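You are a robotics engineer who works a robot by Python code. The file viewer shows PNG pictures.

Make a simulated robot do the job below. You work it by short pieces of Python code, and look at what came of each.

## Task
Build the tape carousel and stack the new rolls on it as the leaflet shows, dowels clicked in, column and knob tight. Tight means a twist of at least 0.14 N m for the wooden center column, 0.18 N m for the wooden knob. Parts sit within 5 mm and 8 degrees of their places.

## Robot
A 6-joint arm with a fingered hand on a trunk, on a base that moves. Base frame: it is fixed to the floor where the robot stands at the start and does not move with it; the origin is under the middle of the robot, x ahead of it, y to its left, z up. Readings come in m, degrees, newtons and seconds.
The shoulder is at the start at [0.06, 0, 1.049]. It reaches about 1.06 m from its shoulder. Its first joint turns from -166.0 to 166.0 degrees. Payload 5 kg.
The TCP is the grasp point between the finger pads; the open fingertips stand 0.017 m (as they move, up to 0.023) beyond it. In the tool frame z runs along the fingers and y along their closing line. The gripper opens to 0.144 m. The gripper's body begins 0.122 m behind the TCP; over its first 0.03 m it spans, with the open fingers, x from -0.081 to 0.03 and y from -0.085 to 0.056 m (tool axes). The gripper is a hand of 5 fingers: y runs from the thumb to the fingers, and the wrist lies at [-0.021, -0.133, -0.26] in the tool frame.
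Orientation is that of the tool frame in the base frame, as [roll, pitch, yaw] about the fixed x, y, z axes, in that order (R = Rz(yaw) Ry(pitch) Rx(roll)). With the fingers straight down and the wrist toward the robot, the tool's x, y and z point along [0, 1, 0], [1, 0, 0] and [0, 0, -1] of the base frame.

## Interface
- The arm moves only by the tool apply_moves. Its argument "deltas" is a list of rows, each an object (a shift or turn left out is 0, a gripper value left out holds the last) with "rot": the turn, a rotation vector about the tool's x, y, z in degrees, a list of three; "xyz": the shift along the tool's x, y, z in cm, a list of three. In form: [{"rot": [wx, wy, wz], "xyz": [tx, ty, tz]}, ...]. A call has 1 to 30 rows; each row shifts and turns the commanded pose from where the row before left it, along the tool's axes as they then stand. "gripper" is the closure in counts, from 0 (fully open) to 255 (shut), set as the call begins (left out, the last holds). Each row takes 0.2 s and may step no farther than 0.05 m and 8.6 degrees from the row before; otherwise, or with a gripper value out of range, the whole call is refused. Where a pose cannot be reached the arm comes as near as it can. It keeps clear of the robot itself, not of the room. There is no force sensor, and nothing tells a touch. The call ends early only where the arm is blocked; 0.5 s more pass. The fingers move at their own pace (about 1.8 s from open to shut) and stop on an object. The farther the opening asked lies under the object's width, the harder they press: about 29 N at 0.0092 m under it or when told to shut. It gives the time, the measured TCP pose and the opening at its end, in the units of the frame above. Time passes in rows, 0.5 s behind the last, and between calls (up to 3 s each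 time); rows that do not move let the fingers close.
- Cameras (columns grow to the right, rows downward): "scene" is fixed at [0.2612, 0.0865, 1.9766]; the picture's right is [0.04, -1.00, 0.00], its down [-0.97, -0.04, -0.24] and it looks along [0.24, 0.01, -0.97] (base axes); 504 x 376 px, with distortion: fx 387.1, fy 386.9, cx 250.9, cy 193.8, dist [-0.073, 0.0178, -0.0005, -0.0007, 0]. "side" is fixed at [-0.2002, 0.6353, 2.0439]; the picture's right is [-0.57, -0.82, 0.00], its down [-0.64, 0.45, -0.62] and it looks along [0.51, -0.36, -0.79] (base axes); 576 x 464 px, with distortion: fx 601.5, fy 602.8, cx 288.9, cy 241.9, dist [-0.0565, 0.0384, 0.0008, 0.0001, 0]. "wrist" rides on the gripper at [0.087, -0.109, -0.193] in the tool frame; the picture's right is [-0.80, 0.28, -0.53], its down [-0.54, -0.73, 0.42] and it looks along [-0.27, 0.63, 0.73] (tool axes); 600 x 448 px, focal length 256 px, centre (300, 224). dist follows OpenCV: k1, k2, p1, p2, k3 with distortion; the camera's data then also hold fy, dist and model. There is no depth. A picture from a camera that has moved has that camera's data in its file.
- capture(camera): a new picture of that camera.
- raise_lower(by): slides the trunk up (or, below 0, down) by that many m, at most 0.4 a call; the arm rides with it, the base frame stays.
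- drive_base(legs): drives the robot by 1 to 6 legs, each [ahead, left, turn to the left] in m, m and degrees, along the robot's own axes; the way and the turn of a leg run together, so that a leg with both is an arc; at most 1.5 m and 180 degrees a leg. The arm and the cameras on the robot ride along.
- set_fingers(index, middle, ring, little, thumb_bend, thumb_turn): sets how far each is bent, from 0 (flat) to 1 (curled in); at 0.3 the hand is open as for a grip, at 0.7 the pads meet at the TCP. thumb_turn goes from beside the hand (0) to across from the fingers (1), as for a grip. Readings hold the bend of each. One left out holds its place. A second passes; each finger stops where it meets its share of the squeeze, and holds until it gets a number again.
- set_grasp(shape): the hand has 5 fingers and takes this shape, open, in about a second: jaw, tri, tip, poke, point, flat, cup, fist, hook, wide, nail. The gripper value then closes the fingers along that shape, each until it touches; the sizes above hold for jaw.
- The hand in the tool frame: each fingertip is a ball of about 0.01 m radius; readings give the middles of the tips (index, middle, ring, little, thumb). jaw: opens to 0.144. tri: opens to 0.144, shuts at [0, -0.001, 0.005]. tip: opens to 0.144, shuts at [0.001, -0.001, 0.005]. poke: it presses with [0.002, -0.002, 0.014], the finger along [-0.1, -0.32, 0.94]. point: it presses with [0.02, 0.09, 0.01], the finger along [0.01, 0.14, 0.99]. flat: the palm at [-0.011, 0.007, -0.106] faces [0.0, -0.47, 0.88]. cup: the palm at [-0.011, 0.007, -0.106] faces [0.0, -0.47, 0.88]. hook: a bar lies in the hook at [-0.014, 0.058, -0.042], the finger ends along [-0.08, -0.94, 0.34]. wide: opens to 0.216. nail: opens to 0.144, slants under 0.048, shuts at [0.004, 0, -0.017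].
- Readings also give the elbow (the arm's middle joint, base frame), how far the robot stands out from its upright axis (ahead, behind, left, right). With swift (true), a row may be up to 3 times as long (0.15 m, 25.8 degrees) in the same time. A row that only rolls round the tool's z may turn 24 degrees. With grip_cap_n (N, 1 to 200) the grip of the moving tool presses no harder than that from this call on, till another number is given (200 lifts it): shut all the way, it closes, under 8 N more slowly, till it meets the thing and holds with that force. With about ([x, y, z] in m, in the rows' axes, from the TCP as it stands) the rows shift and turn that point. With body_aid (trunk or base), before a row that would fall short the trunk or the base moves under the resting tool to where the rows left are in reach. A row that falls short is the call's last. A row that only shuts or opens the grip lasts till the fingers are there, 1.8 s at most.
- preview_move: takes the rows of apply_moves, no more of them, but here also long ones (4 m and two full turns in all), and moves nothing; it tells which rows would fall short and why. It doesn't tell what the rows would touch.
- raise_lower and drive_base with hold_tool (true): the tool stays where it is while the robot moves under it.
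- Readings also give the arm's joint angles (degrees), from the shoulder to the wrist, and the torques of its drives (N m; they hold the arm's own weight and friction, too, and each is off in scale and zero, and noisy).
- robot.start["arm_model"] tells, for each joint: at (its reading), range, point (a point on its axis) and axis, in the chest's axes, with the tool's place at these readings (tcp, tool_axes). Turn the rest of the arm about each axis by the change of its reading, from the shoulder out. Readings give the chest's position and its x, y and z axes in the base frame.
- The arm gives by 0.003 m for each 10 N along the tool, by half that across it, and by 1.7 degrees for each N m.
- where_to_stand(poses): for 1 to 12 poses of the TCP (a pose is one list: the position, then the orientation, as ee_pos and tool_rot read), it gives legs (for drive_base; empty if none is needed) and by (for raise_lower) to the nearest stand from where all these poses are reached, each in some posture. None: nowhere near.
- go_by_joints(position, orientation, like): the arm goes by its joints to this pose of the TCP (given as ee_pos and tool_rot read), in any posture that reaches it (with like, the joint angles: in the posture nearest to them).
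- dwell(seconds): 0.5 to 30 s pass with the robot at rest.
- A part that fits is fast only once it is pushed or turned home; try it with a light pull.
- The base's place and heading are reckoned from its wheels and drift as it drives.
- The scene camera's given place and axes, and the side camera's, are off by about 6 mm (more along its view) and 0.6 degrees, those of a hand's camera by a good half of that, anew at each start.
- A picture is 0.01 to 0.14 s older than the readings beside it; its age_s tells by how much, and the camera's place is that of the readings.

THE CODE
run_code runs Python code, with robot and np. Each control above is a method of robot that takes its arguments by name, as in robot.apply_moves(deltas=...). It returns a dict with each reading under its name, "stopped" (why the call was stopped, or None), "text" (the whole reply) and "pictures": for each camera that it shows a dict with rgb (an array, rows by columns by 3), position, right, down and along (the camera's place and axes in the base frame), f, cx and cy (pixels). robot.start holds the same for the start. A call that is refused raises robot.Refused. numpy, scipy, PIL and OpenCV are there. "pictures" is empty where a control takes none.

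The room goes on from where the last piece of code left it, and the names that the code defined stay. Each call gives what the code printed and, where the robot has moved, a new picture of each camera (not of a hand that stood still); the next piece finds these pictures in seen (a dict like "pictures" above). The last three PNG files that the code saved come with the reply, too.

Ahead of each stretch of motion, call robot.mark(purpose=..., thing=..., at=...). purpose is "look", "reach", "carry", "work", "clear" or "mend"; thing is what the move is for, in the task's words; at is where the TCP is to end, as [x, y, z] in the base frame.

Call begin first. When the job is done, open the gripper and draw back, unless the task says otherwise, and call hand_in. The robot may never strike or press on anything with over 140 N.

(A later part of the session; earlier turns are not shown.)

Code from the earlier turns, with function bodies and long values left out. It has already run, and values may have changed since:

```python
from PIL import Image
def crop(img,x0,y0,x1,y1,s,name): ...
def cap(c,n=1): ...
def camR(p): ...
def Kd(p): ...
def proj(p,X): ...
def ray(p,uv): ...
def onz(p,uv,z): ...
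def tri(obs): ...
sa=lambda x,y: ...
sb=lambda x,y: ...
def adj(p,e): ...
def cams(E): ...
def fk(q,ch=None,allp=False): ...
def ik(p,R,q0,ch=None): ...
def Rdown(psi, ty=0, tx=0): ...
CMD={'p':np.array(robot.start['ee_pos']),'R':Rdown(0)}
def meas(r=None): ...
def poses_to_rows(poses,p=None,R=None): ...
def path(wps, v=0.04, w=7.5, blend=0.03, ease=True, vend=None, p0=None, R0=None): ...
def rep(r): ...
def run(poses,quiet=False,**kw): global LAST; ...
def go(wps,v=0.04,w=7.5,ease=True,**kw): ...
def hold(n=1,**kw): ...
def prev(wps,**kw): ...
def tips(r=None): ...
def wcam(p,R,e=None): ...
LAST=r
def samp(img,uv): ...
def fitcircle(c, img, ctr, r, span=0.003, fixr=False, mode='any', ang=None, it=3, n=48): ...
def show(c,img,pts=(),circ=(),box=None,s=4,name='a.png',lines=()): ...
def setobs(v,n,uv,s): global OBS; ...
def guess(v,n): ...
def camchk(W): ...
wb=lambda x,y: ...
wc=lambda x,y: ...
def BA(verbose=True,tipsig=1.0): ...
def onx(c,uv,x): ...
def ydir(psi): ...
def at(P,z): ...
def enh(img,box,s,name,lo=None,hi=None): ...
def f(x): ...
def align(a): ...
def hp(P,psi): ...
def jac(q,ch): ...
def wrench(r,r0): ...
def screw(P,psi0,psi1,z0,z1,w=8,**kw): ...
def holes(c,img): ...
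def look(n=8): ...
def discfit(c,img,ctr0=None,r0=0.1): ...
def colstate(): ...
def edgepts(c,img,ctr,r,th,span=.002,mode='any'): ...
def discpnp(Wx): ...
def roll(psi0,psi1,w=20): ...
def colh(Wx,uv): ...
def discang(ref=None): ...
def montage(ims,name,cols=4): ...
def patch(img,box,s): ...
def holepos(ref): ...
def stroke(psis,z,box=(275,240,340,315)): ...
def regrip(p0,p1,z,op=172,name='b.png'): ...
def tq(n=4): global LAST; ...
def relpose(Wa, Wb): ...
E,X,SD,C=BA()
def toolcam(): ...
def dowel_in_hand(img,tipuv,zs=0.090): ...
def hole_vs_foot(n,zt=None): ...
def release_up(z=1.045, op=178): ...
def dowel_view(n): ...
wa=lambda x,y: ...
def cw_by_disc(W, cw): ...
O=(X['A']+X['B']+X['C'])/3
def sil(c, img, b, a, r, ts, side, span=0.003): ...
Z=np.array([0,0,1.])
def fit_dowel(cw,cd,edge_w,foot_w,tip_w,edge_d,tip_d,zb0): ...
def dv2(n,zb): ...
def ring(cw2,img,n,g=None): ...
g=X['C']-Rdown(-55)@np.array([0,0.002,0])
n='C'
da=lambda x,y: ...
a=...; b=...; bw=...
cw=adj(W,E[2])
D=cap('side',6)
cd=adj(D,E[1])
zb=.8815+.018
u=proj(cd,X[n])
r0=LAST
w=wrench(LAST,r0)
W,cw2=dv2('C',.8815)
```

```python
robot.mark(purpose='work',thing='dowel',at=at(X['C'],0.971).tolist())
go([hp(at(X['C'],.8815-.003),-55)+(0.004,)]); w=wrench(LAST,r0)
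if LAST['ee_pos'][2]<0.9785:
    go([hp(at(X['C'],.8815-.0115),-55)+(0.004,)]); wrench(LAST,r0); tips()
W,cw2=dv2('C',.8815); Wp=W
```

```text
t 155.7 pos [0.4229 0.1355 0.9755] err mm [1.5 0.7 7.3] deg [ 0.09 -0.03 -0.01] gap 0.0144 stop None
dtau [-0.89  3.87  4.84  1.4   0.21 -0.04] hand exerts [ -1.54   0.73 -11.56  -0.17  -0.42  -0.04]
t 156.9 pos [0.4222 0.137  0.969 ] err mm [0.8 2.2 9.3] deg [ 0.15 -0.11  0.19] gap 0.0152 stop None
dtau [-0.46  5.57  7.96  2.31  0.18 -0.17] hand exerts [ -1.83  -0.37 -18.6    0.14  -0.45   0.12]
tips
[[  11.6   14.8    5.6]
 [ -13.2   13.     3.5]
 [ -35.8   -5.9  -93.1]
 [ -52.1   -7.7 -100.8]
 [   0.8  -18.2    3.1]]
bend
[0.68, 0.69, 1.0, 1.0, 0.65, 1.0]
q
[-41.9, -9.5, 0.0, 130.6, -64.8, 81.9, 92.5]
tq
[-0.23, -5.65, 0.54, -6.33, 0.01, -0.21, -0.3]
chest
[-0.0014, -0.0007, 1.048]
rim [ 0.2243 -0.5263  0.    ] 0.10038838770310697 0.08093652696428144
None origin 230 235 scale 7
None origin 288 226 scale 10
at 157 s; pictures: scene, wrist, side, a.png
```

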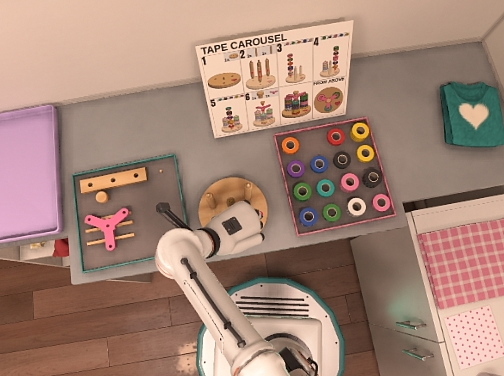

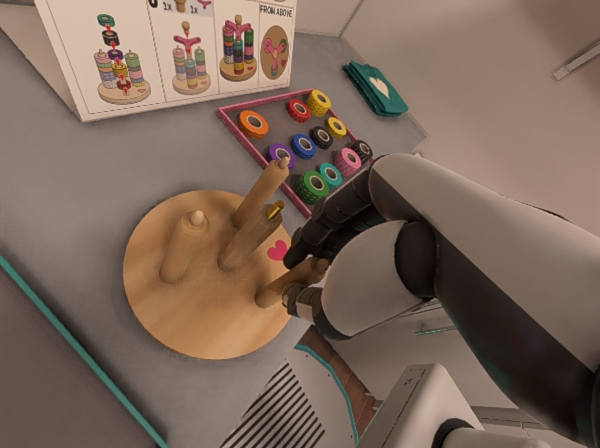

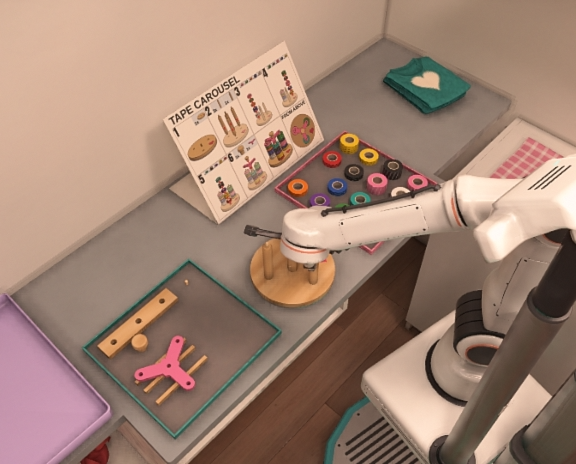

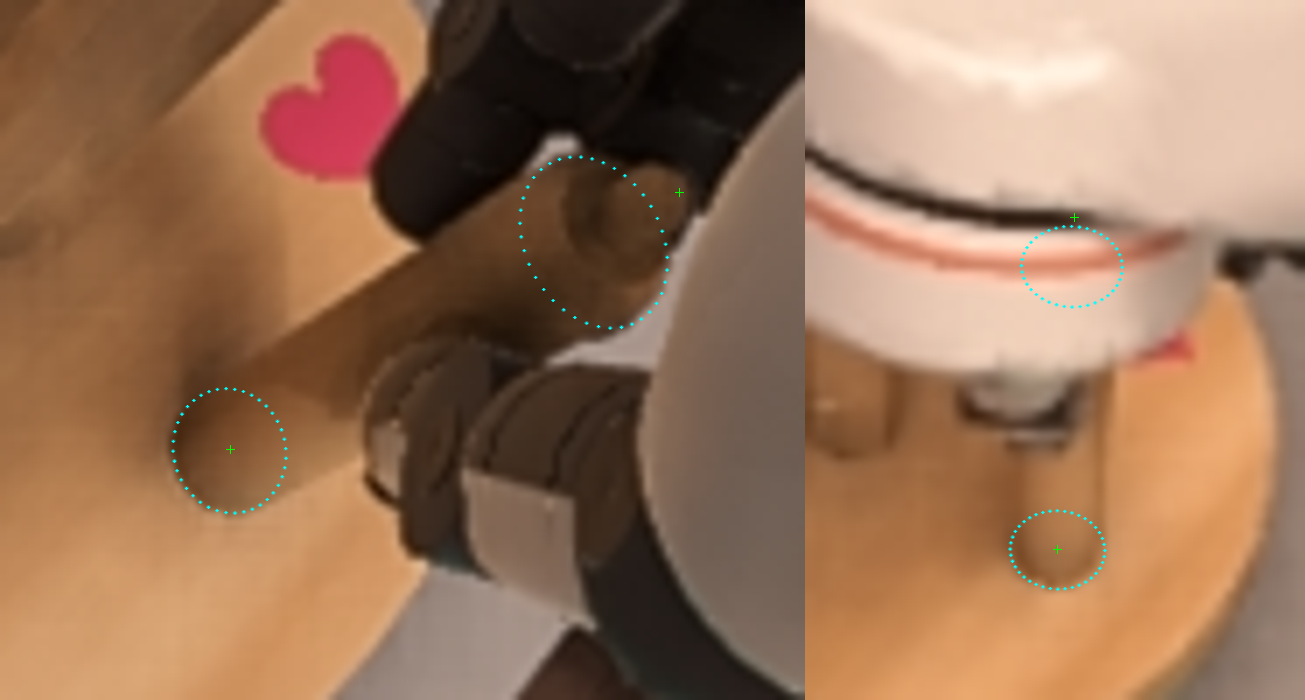

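```python
go([(at(CMD['p'],0.9705),None,0.005)]); wrench(LAST,r0); tips()
W,cw2=dv2('C',.8815); Image.open('a.png').save('b.png')
robot.mark(purpose='clear',thing='dowel',at=at(CMD['p'],1.045).tolist())
run([(at(CMD['p'],0.968),CMD['R'])]*4,gripper=178)
W=cap('wrist',14); cw2=cw_by_disc(W,adj(W,E[2]))
_=show(cw2,W['rgb'],pts=[at(X[n],.8815+.1265) for n in 'ABC']+[at(O,.8815+.135)],circ=[(X[n],.0103) for n in 'ABC']+[(at(X[n],.8815+.109),.011) for n in 'ABC'],box=(150,140,345,325),s=6,name='a.png')
```

```text
t 158.2 pos [0.4226 0.1363 0.9708] err mm [1.2 1.5 0.3] deg [-0.06  0.36  0.09] gap 0.0134 stop None
dtau [-0.47 -2.97 -1.43 -0.45  0.08  0.12] hand exerts [-2.02 -0.04  5.78  0.14 -0.31  0.08]
tips
[[  11.9   15.     6.5]
 [ -12.6   14.     5. ]
 [ -35.8   -5.9  -93.1]
 [ -51.7   -7.7 -101.4]
 [  -0.4  -17.8    4.7]]
bend
[0.67, 0.68, 1.0, 1.0, 0.65, 1.0]
q
[-41.8, -9.7, 0.0, 130.4, -64.7, 82.6, 91.6]
tq
[-0.24, -14.19, 0.33, -15.72, -2.75, -0.31, -0.01]
chest
[0.0004, 0.0007, 1.0488]
rim [1.0691 0.108  0.    ] 0.10033959487192924 0.09700805734863538
None origin 230 235 scale 7
None origin 288 226 scale 10
t 159.5 pos [0.4223 0.1361 0.9689] err mm [0.9 1.3 0.9] deg [-0.    0.27  0.09] gap 0.0438 stop None
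rim [2.4713 0.3743 0.    ] 0.10053158113952405 0.127424475942349
a.png origin 150 140 scale 6
at 159 s; pictures: scene, wrist, side, b.png, a.png
```

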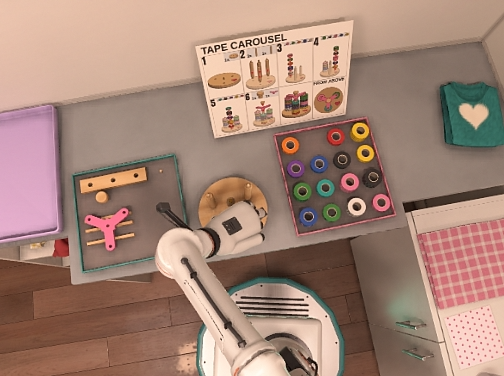

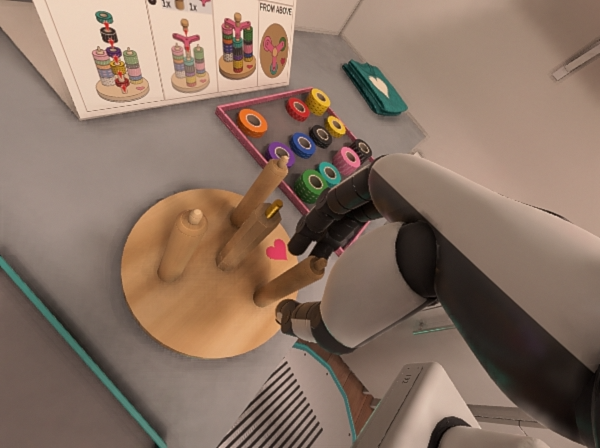

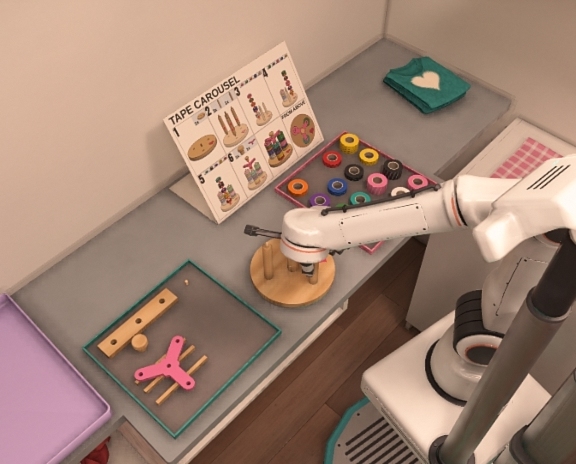

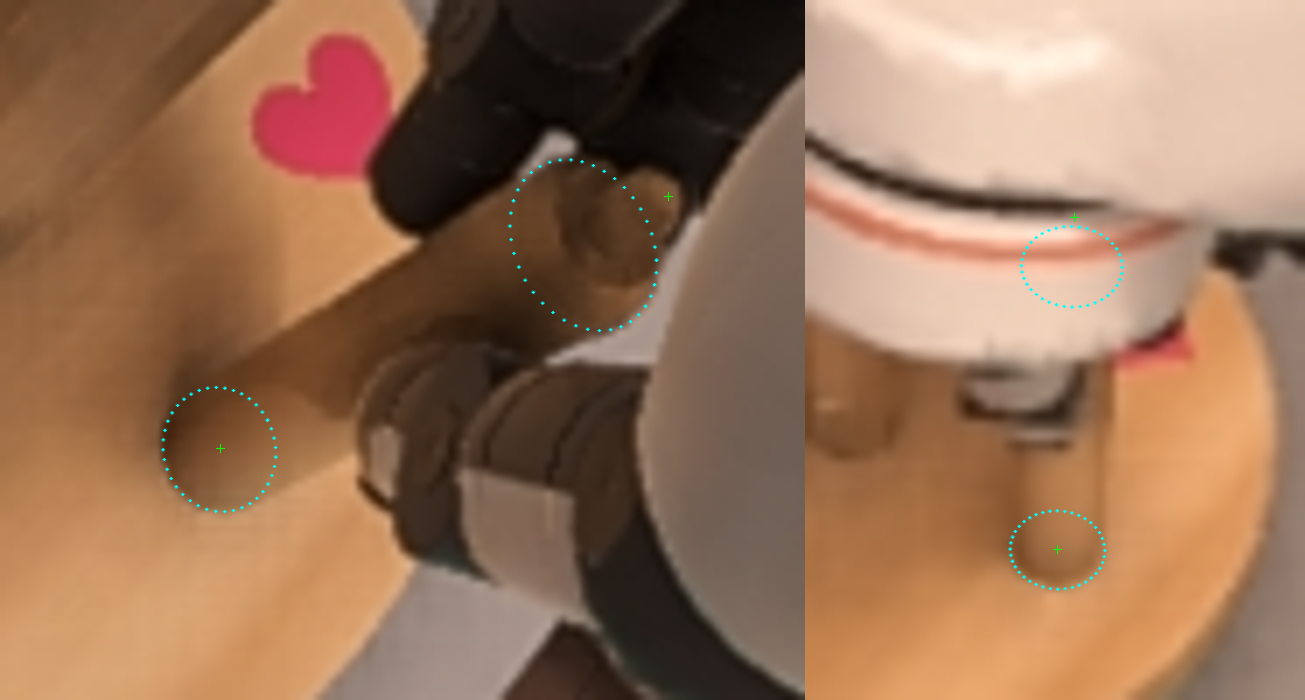

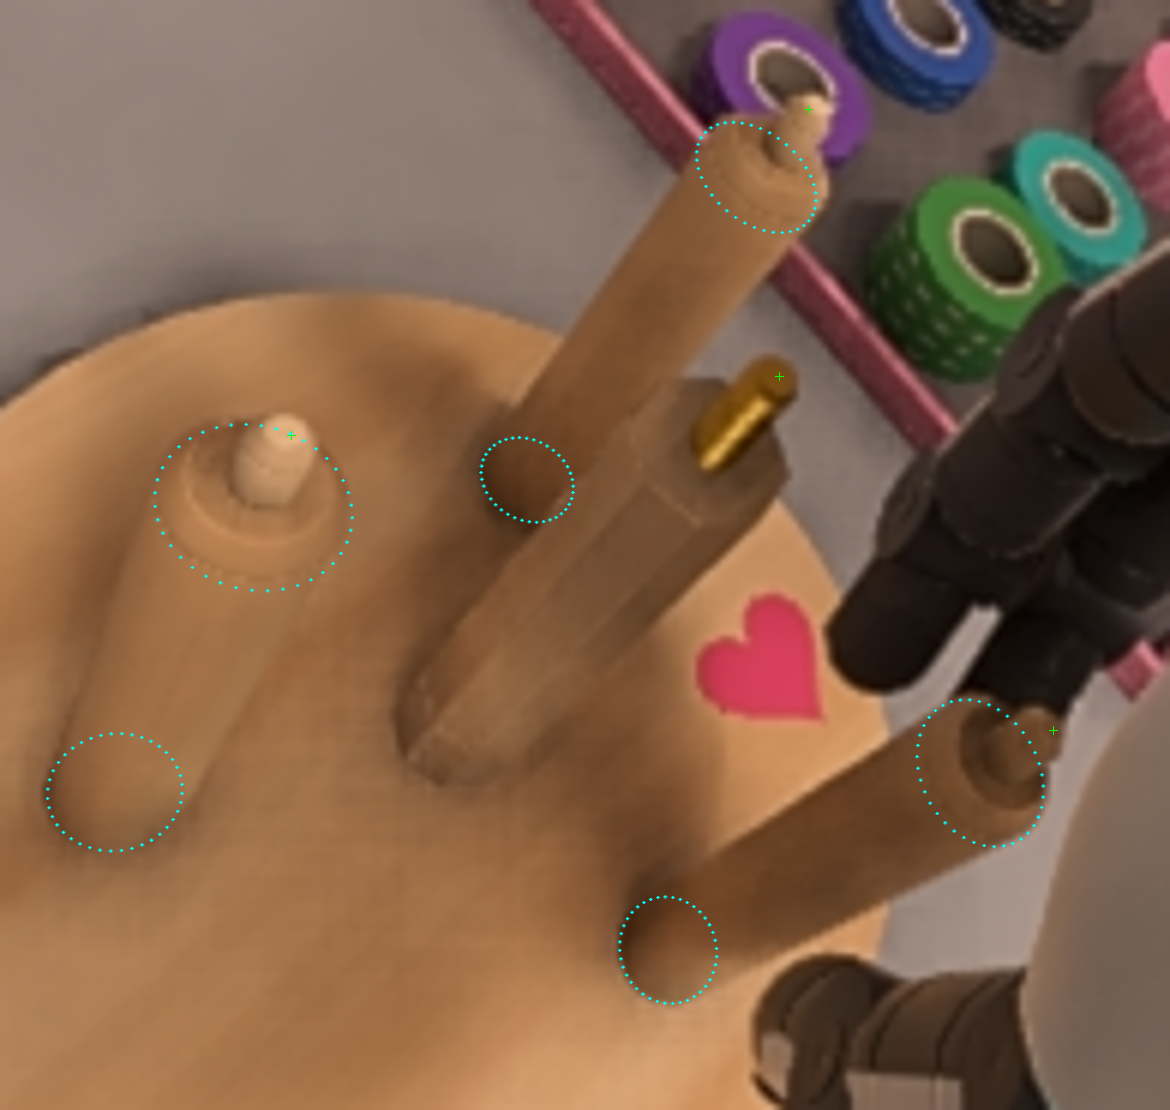

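```python
lean=np.array([0.0005,-0.0015,0]); g=X['B']+lean-Rdown(30)@np.array([-0.0003,0.002,0])
robot.mark(purpose='mend',thing='dowel',at=at(g,0.969).tolist())
go([(at(CMD['p'],1.045),Rdown(-50),0.03),(at(g,1.045),Rdown(30)),(at(g,0.969),Rdown(30),0.022)],w=8); tips()
W=cap('wrist',14); cw2=cw_by_disc(W,adj(W,E[2])); c=toolcam()
Rt=camR(cw2).T@camR(c); pt=cw2['position']-Rt@c['position']; print('dowel at pad height, tool frame',Rt.T@(at(X['B']+lean,.963)-pt)*1000)
for side in (1,-1): print(side,np.round([o[0]*1000 for o in sil(cw2,W['rgb'],X['B'],Z,.011,np.arange(.02,.11,.01),side)],1))
for k in 'ABC': ring(cw2,W['rgb'],k)
_=show(cw2,W['rgb'],pts=[at(X[n],.8815+.1265) for n in 'ABC']+[at(O,.8815+.135)],circ=[(X[n],.0103) for n in 'ABC']+[(at(X[n],.8815+.109),.011) for n in 'ABC'],box=(140,160,345,365),s=5.5,name='a.png')
```

```text
t 163.6 pos [0.5249 0.1106 0.9697] err mm [0.9 0.5 0.7] deg [-0.27  0.07 -0.1 ] gap 0.0452 stop None
tips
[[ 12.9  31.9   6. ]
 [-12.3  32.2   4.8]
 [-35.7  -9.7 -79.7]
 [-50.8 -11.8 -87.9]
 [  1.2 -33.2   3.7]]
bend
[0.58, 0.58, 0.95, 0.96, 0.57, 1.0]
q
[-4.0, -8.3, 0.0, 128.7, 23.3, 34.1, -58.5]
tq
[-0.72, -14.59, 0.28, -16.33, 0.9, -1.26, -0.07]
chest
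[0.0004, 0.0004, 1.049]
rim [-0.1706  0.1002  0.    ] 0.10025762289699972 0.08288234134483374
dowel at pad height, tool frame [0.5727 0.397  5.004 ]
1 [12.2 12.5  9.   8.4 10.   9.7  9.1  9.5  8.4]
-1 [11.1 11.5 11.6 11.8 12.  12.4 11.7 12.7  8.5]
ring A [  0.0573   0.3075 114.0338] 0.3671586895985816 1.0
ring B [  0.3087  -2.0132 114.0304] 0.2004797725734756 0.9666666666666667
ring C [ -0.7933   0.5119 114.047 ] 0.3412382626066883 1.0
a.png origin 140 160 scale 5.5
at 164 s; pictures: scene, wrist, side, a.png
```

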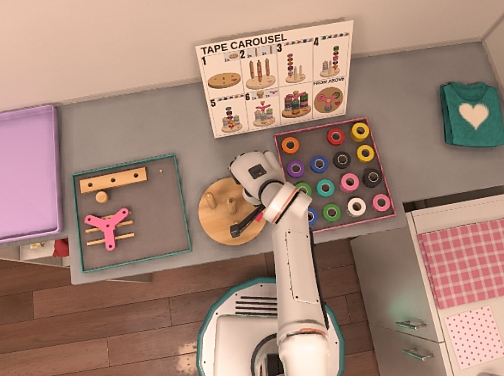

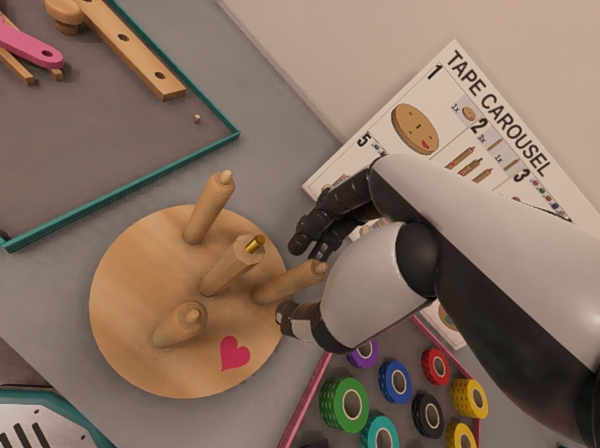

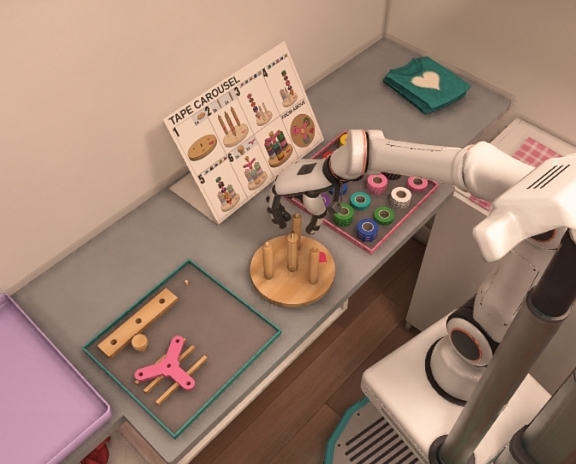

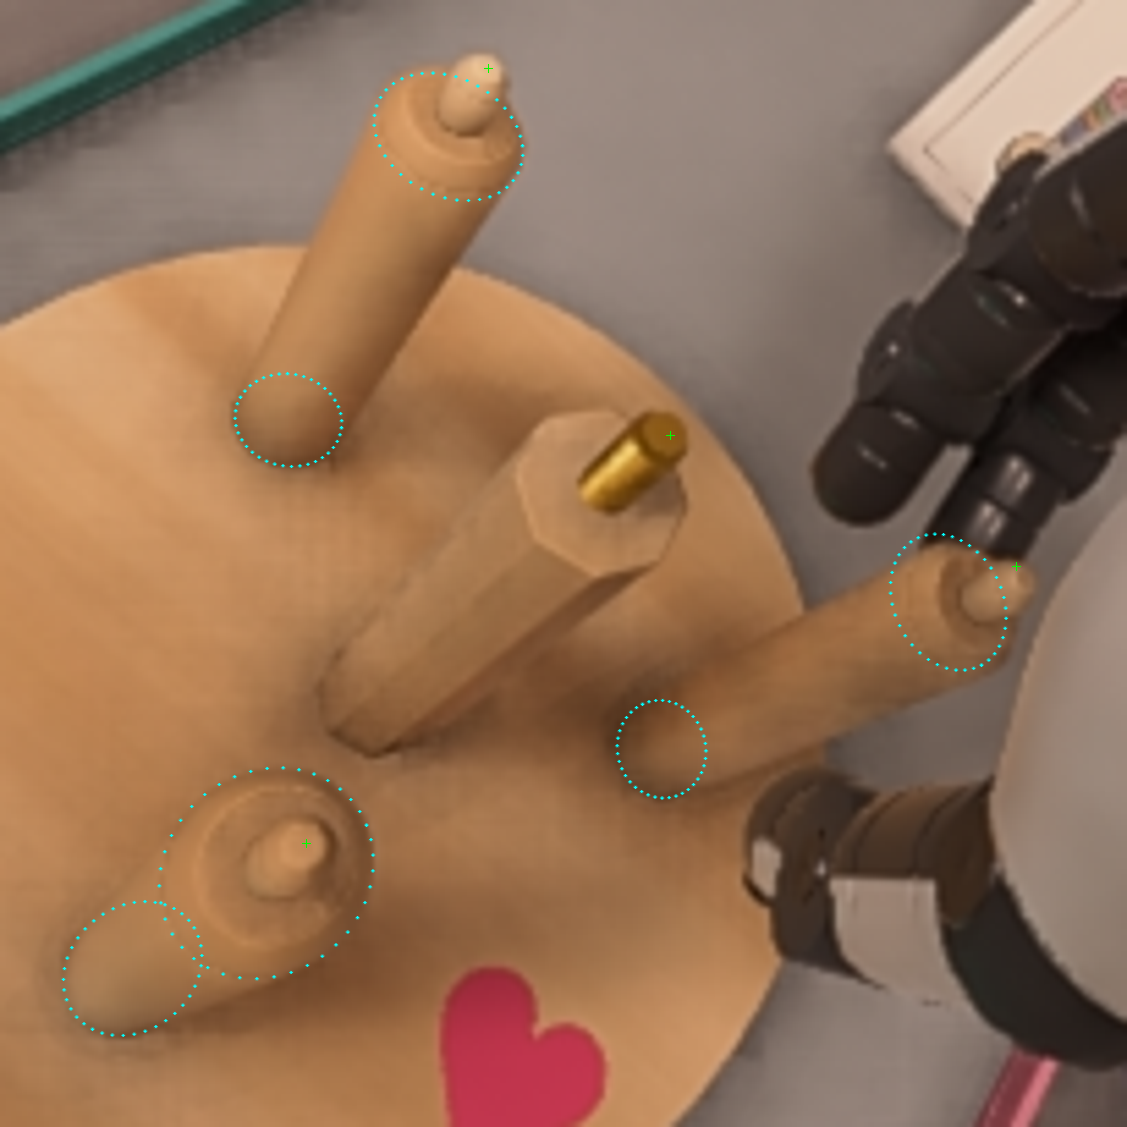

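```python
r0=LAST
hold(1,gripper=239); tips()
ax=np.array([.0003,-.002,.114]); HELD={'b':CMD['R'].T@(X['B']-CMD['p']),'Rc':align(-CMD['R'].T@ax)}
go([hp(at(X['B'],.8815+.003),30)+(0.002,)],w=1); wrench(LAST,r0); tips()
W,cw2=dv2('B',.8815); ring(cw2,W['rgb'],'B')
```

```text
t 165.1 pos [0.5254 0.1101 0.9677] err mm [ 1.4  0.  -1.3] deg [-0.14  0.04 -0.2 ] gap 0.0164 stop None
tips
[[ 11.9  14.9   4.7]
 [-11.9  14.    5.1]
 [-35.7 -10.  -85.8]
 [-50.6 -11.  -95.4]
 [ -0.1 -19.3   2.9]]
bend
[0.68, 0.68, 0.99, 1.0, 0.64, 1.0]
q
[-4.0, -8.3, 0.0, 128.8, 23.6, 34.0, -58.6]
tq
[-0.49, -14.79, 0.42, -17.36, 1.02, -1.34, -0.05]
chest
[0.0005, 0.0004, 1.049]
t 166.4 pos [0.5257 0.1125 0.9705] err mm [ 2.   0.9 -1.6] deg [-0.21  0.26 -0.11] gap 0.0141 stop None
dtau [ 0.43 -3.76 -3.81  0.31 -0.31  0.01] hand exerts [-0.74 -1.1   8.51  0.03  0.07  0.09]
tips
[[  13.6   14.7    6.2]
 [ -12.8   14.     4.5]
 [ -35.3   -6.   -93.9]
 [ -53.1   -8.  -101.2]
 [  -0.1  -18.1    2.9]]
bend
[0.68, 0.68, 1.0, 1.0, 0.65, 1.0]
q
[-5.1, -8.6, 0.0, 128.6, 20.6, 33.7, -55.4]
tq
[-0.29, -18.35, 0.1, -20.14, 1.21, -1.57, -0.06]
chest
[0.0008, 0.0005, 1.0489]
rim [0.6947 0.7155 0.    ] 0.10047384476876844 0.07725397677520174
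None origin 230 235 scale 7
None origin 271 193 scale 10
ring B [  1.3029   0.7263 114.0304] 0.34985814159761014 0.9666666666666667
at 166 s; pictures: scene, wrist, side, a.png
```

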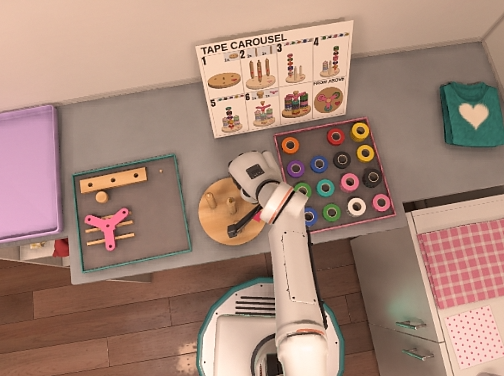

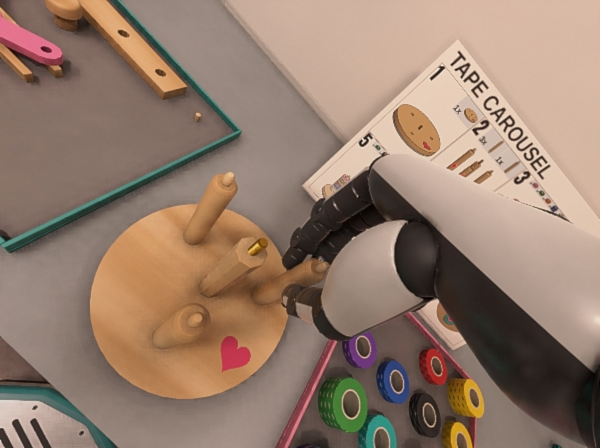

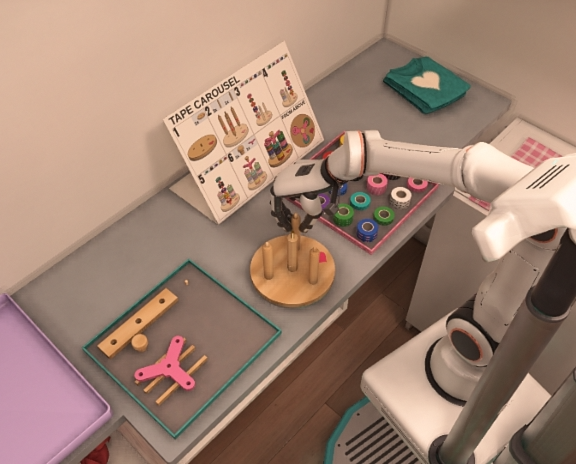

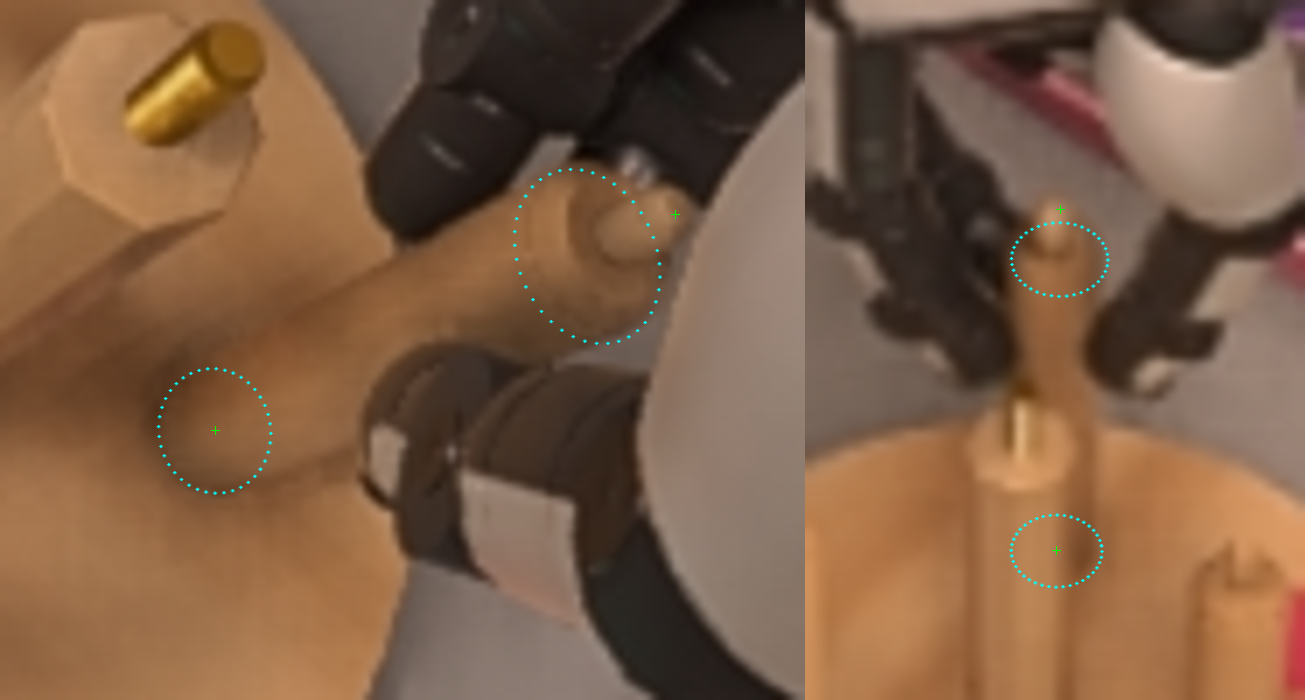

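```python
def baseshift():
    D=cap('side',3); cd=adj(D,E[1]); ctr,r,res,k=fitcircle(cd,D['rgb'],O,.1,span=.004,ang=np.r_[np.arange(20,110,4.),np.arange(225,290,4.)],fixr=True); return np.round((ctr-O)*1000,1)
print('base',baseshift())
P0=X['B']+[-.0007,-.0004,0]
for dz in (.006,.009):
    run([hp(at(P0,.8815+dz-.0015),30),hp(at(P0,.8815+dz),30)]); w=wrench(LAST,r0); print('base',baseshift())
    if w[2]>15 or w[2]<6: break
tips(); W,cw2=dv2('B',.8815)
```

```text
base [0.8 0.3 0. ]
t 167.3 pos [0.5253 0.1109 0.9731] err mm [ 2.3 -0.3 -2. ] deg [-0.21  0.26 -0.11] gap 0.0121 stop None
dtau [ 0.12 -3.38 -5.02  0.26 -0.32  0.09] hand exerts [ 0.6  -0.42  9.48 -0.15  0.43  0.06]
base [0.9 0.2 0. ]
t 168.2 pos [0.5239 0.1131 0.9767] err mm [ 0.9  1.9 -1.4] deg [-0.21  0.26 -0.11] gap 0.0135 stop None
dtau [ 0.4  -2.09 -3.17  0.11 -0.21  0.09] hand exerts [ 0.26 -0.85  6.12 -0.07  0.31 -0.01]
base [0.8 0.2 0. ]
tips
[[  11.4   14.7    5.1]
 [ -11.4   13.8    5.2]
 [ -35.3   -6.   -93.9]
 [ -53.1   -8.  -101.2]
 [  -0.4  -18.6    4.1]]
bend
[0.68, 0.68, 1.0, 1.0, 0.65, 1.0]
q
[-5.1, -9.2, 0.0, 128.2, 19.4, 34.7, -54.7]
tq
[-0.32, -16.68, 0.72, -19.5, 1.01, -1.47, 0.02]
chest
[0.0007, 0.0005, 1.049]
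rim [0.3517 0.9293 0.    ] 0.1007912189367797 0.07587487281610766
None origin 230 235 scale 7
None origin 271 193 scale 10
at 168 s; pictures: scene, wrist, side, a.png
```

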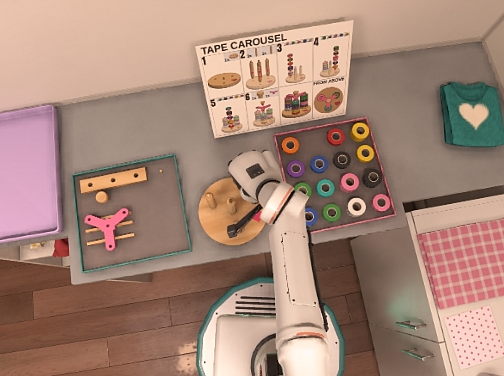

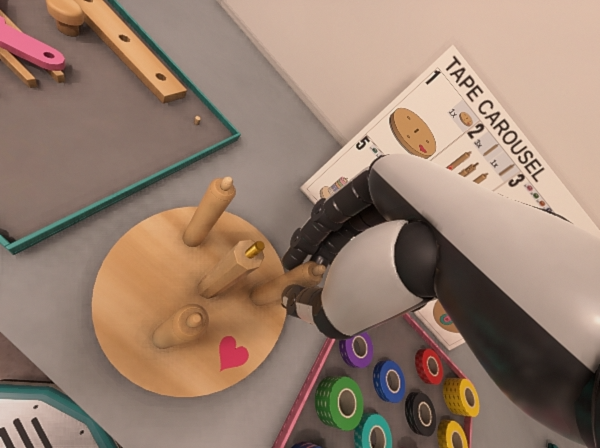

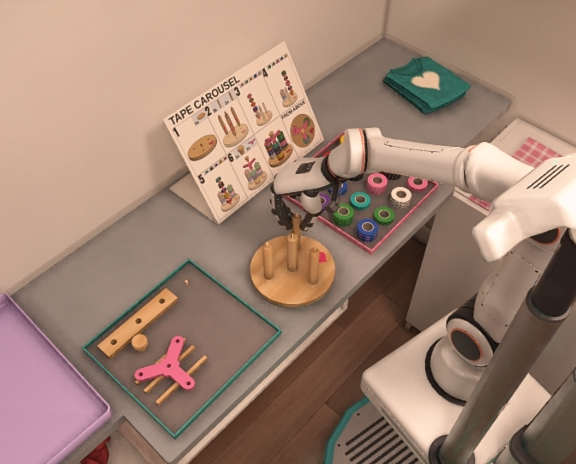

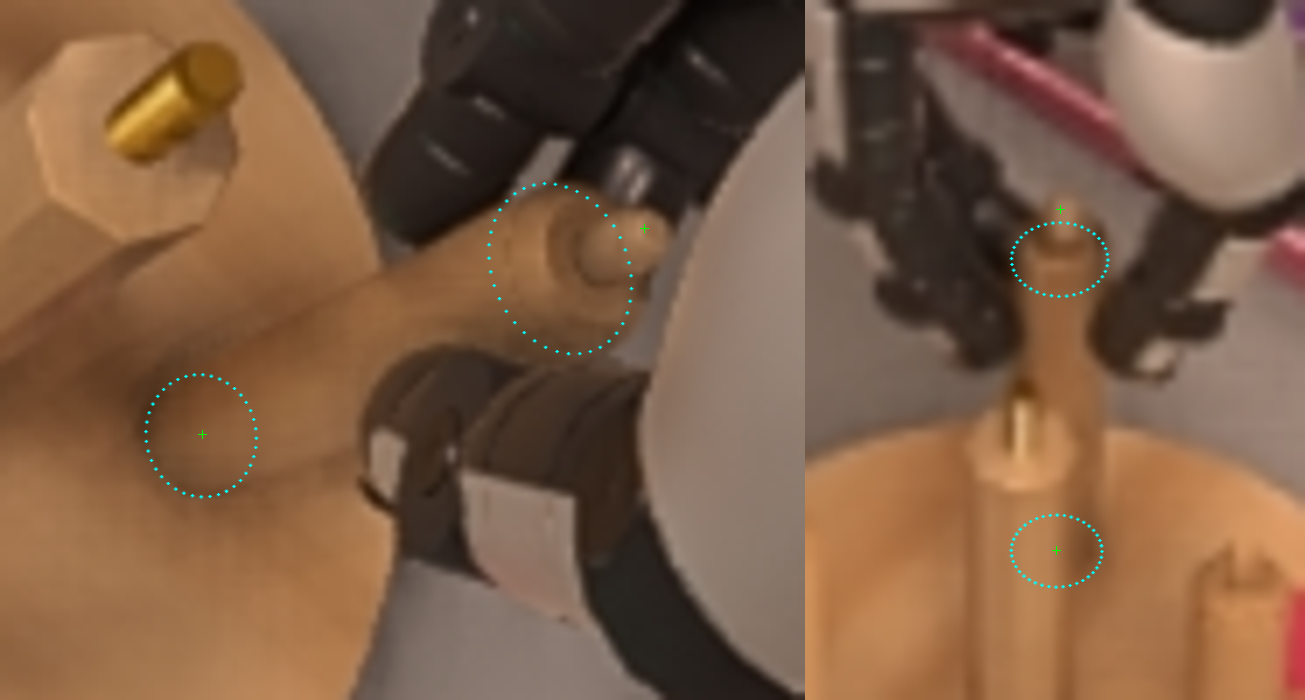

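```python
hold(1,gripper=249); tips()
Wh=cap('wrist',8)
for dz in (.012,.015):
    run([hp(at(P0,.8815+dz-.0015),30),hp(at(P0,.8815+dz),30)]); w=wrench(LAST,r0); print('base',baseshift())
    if w[2]>14 or w[2]<5: break
tips(); W,cw2=dv2('B',.8815)
montage([patch(a['rgb'],(240,240,340,325),6) for a in (Wh,W)],'b.png',2)
```

```text
t 168.9 pos [0.5239 0.1133 0.9771] err mm [ 0.9  2.1 -1. ] deg [-0.16  0.17 -0.11] gap 0.0099 stop None
tips
[[ 11.5  12.6   6.1]
 [-13.1  12.6   5.1]
 [-35.6  -6.2 -91.9]
 [-52.7  -7.8 -99.6]
 [ -1.3 -17.1   3.8]]
bend
[0.68, 0.68, 1.0, 1.0, 0.66, 1.0]
q
[-5.1, -9.3, 0.0, 128.2, 19.6, 34.7, -54.9]
tq
[0.14, -16.33, 0.7, -18.38, 0.92, -1.41, -0.11]
chest
[0.0006, 0.0005, 1.049]
t 169.9 pos [0.5247 0.1122 0.9785] err mm [ 1.7  1.  -2.6] deg [-0.12  0.31 -0.11] gap 0.0082 stop None
dtau [ 0.32 -3.87 -4.51  0.19 -0.45  0.06] hand exerts [-0.16 -0.97  9.26 -0.15  0.2  -0.02]
base [0.9 0.3 0. ]
t 170.9 pos [0.523  0.1112 0.9846] err mm [-0.   0.   0.5] deg [-0.16  0.17 -0.11] gap 0.0099 stop None
dtau [ 0.45  1.27  0.1  -0.19  0.08 -0.1 ] hand exerts [ 0.82 -0.76 -1.07  0.07  0.27  0.18]
base [0.9 0.2 0. ]
tips
[[  13.3   11.9    6.4]
 [ -12.9   14.2    6.2]
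 [ -36.    -5.9  -92.6]
 [ -52.4   -8.2 -101.1]
 [   0.4  -17.5    4.4]]
bend
[0.68, 0.68, 1.0, 1.0, 0.66, 1.0]
q
[-5.0, -9.8, 0.0, 127.5, 18.3, 36.0, -54.1]
tq
[-0.27, -13.32, 0.21, -16.23, 0.71, -1.18, -0.17]
chest
[0.0004, 0.0004, 1.049]
rim [0.8523 0.3765 0.    ] 0.10056836716118137 0.079694343795636
None origin 230 235 scale 7
None origin 271 193 scale 10
at 171 s; pictures: scene, wrist, side, a.png, b.png
```

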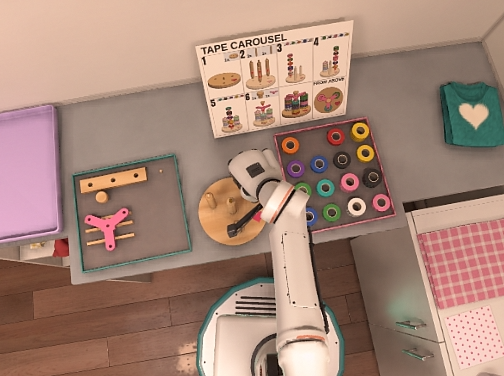

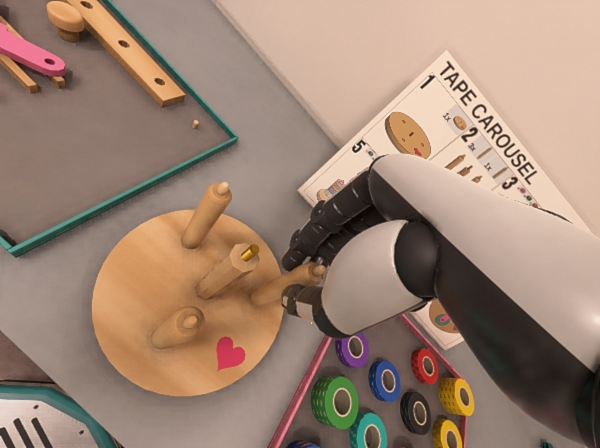

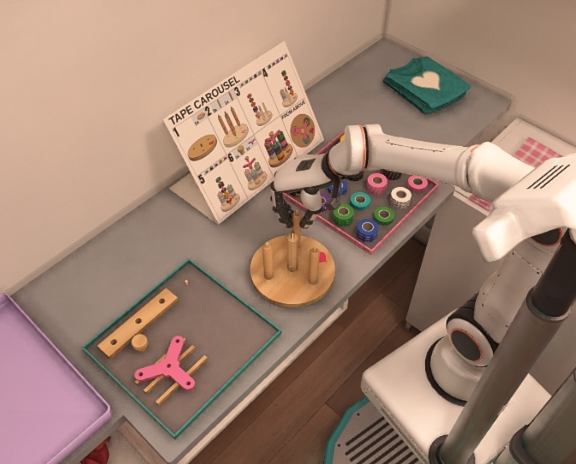

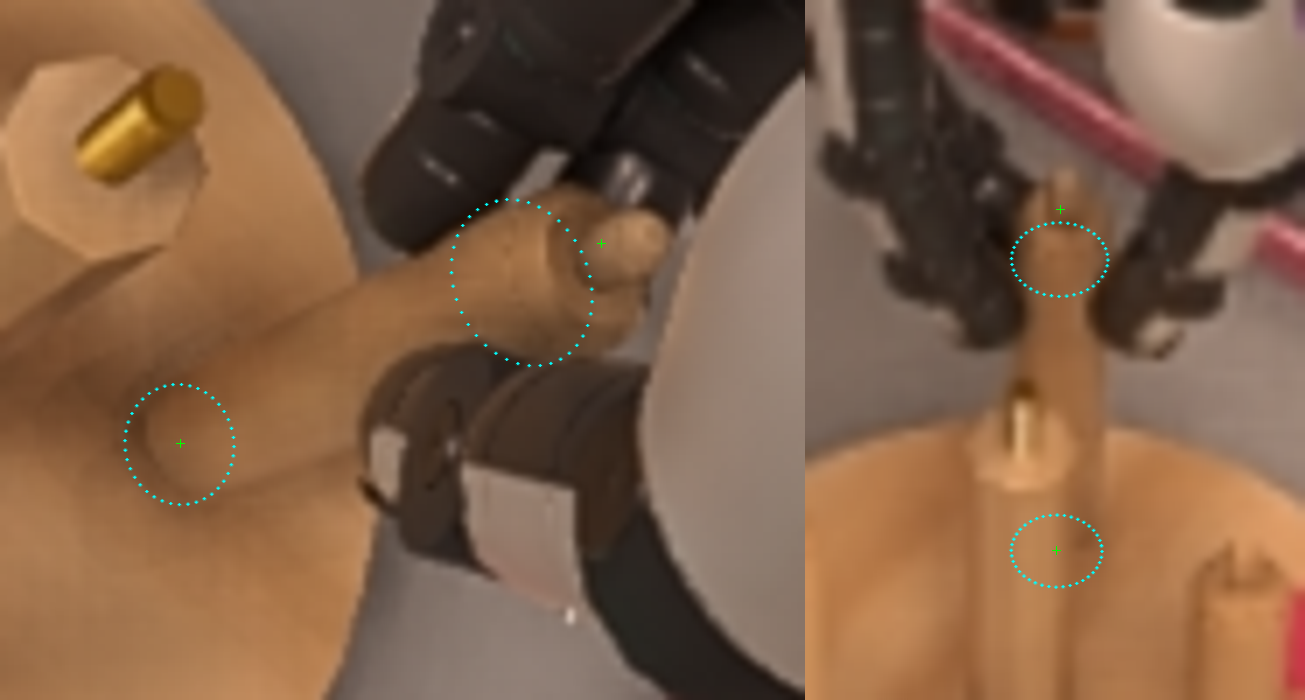

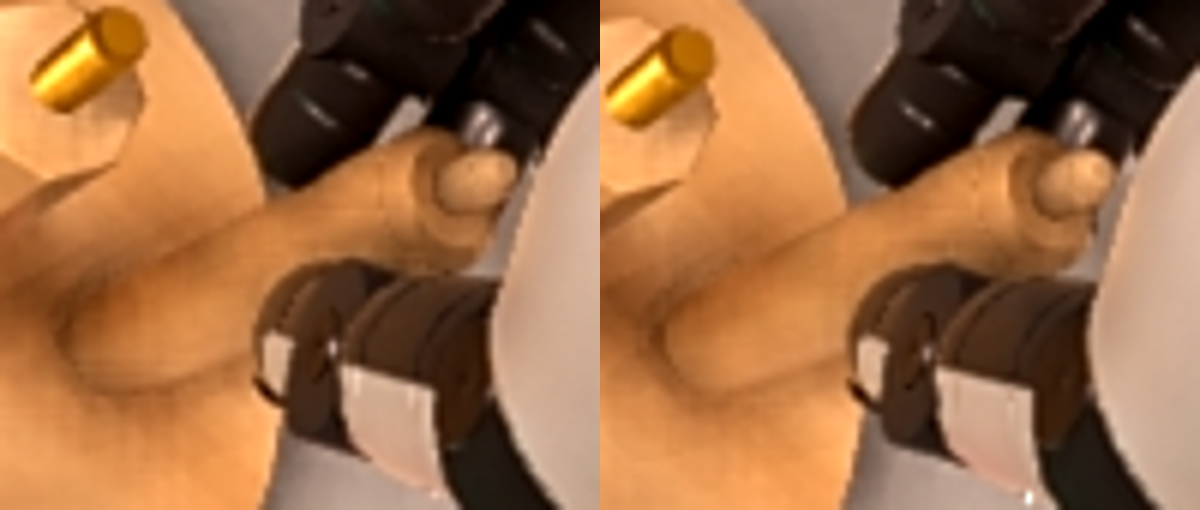

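```python
go([(CMD['p']+[0,0,.010],None,0.005)]); tips(); n='B'
W=cap('wrist',14); cw=adj(W,E[2]); cw2=cw_by_disc(W,cw); D=cap('side',8); cd=adj(D,E[1]); zb=.8815+.019
_=show(cw2,W['rgb'],pts=[X[n],at(X[n],zb+.1265)],circ=[(at(X[n],zb),.0103),(at(X[n],zb+.109),.011),(X[n],.006)],box=(230,235,345,335),s=9,name='a.png')
u=proj(cd,X[n]); _=show(cd,D['rgb'],pts=[X[n],at(X[n],zb+.1265)],circ=[(at(X[n],zb),.011),(at(X[n],zb+.109),.011)],box=(u[0]-30,u[1]-55,u[0]+30,u[1]+15),s=14,name='b.png')
enh(W['rgb'],(230,235,345,335),9,'c.png')
```

```text
t 172.1 pos [0.5246 0.1108 0.9956] err mm [ 1.6 -0.4  1.5] deg [-0.3   0.21 -0.11] gap 0.0099 stop None
tips
[[  13.3   11.9    6.4]
 [ -12.9   14.2    6.2]
 [ -36.    -5.9  -92.6]
 [ -52.4   -8.2 -101.1]
 [   0.4  -17.5    4.4]]
bend
[0.68, 0.68, 1.0, 1.0, 0.66, 1.0]
q
[-5.0, -10.3, 0.0, 126.5, 16.5, 37.7, -53.1]
tq
[-0.69, -13.47, 0.41, -16.6, 0.74, -1.24, -0.01]
chest
[0.0004, 0.0004, 1.049]
rim [0.8962 0.0419 0.    ] 0.10054061589449637 0.07670992325993498
a.png origin 230 235 scale 9
b.png origin 266 193 scale 14
at 172 s; pictures: scene, wrist, side, a.png, b.png, c.png
```

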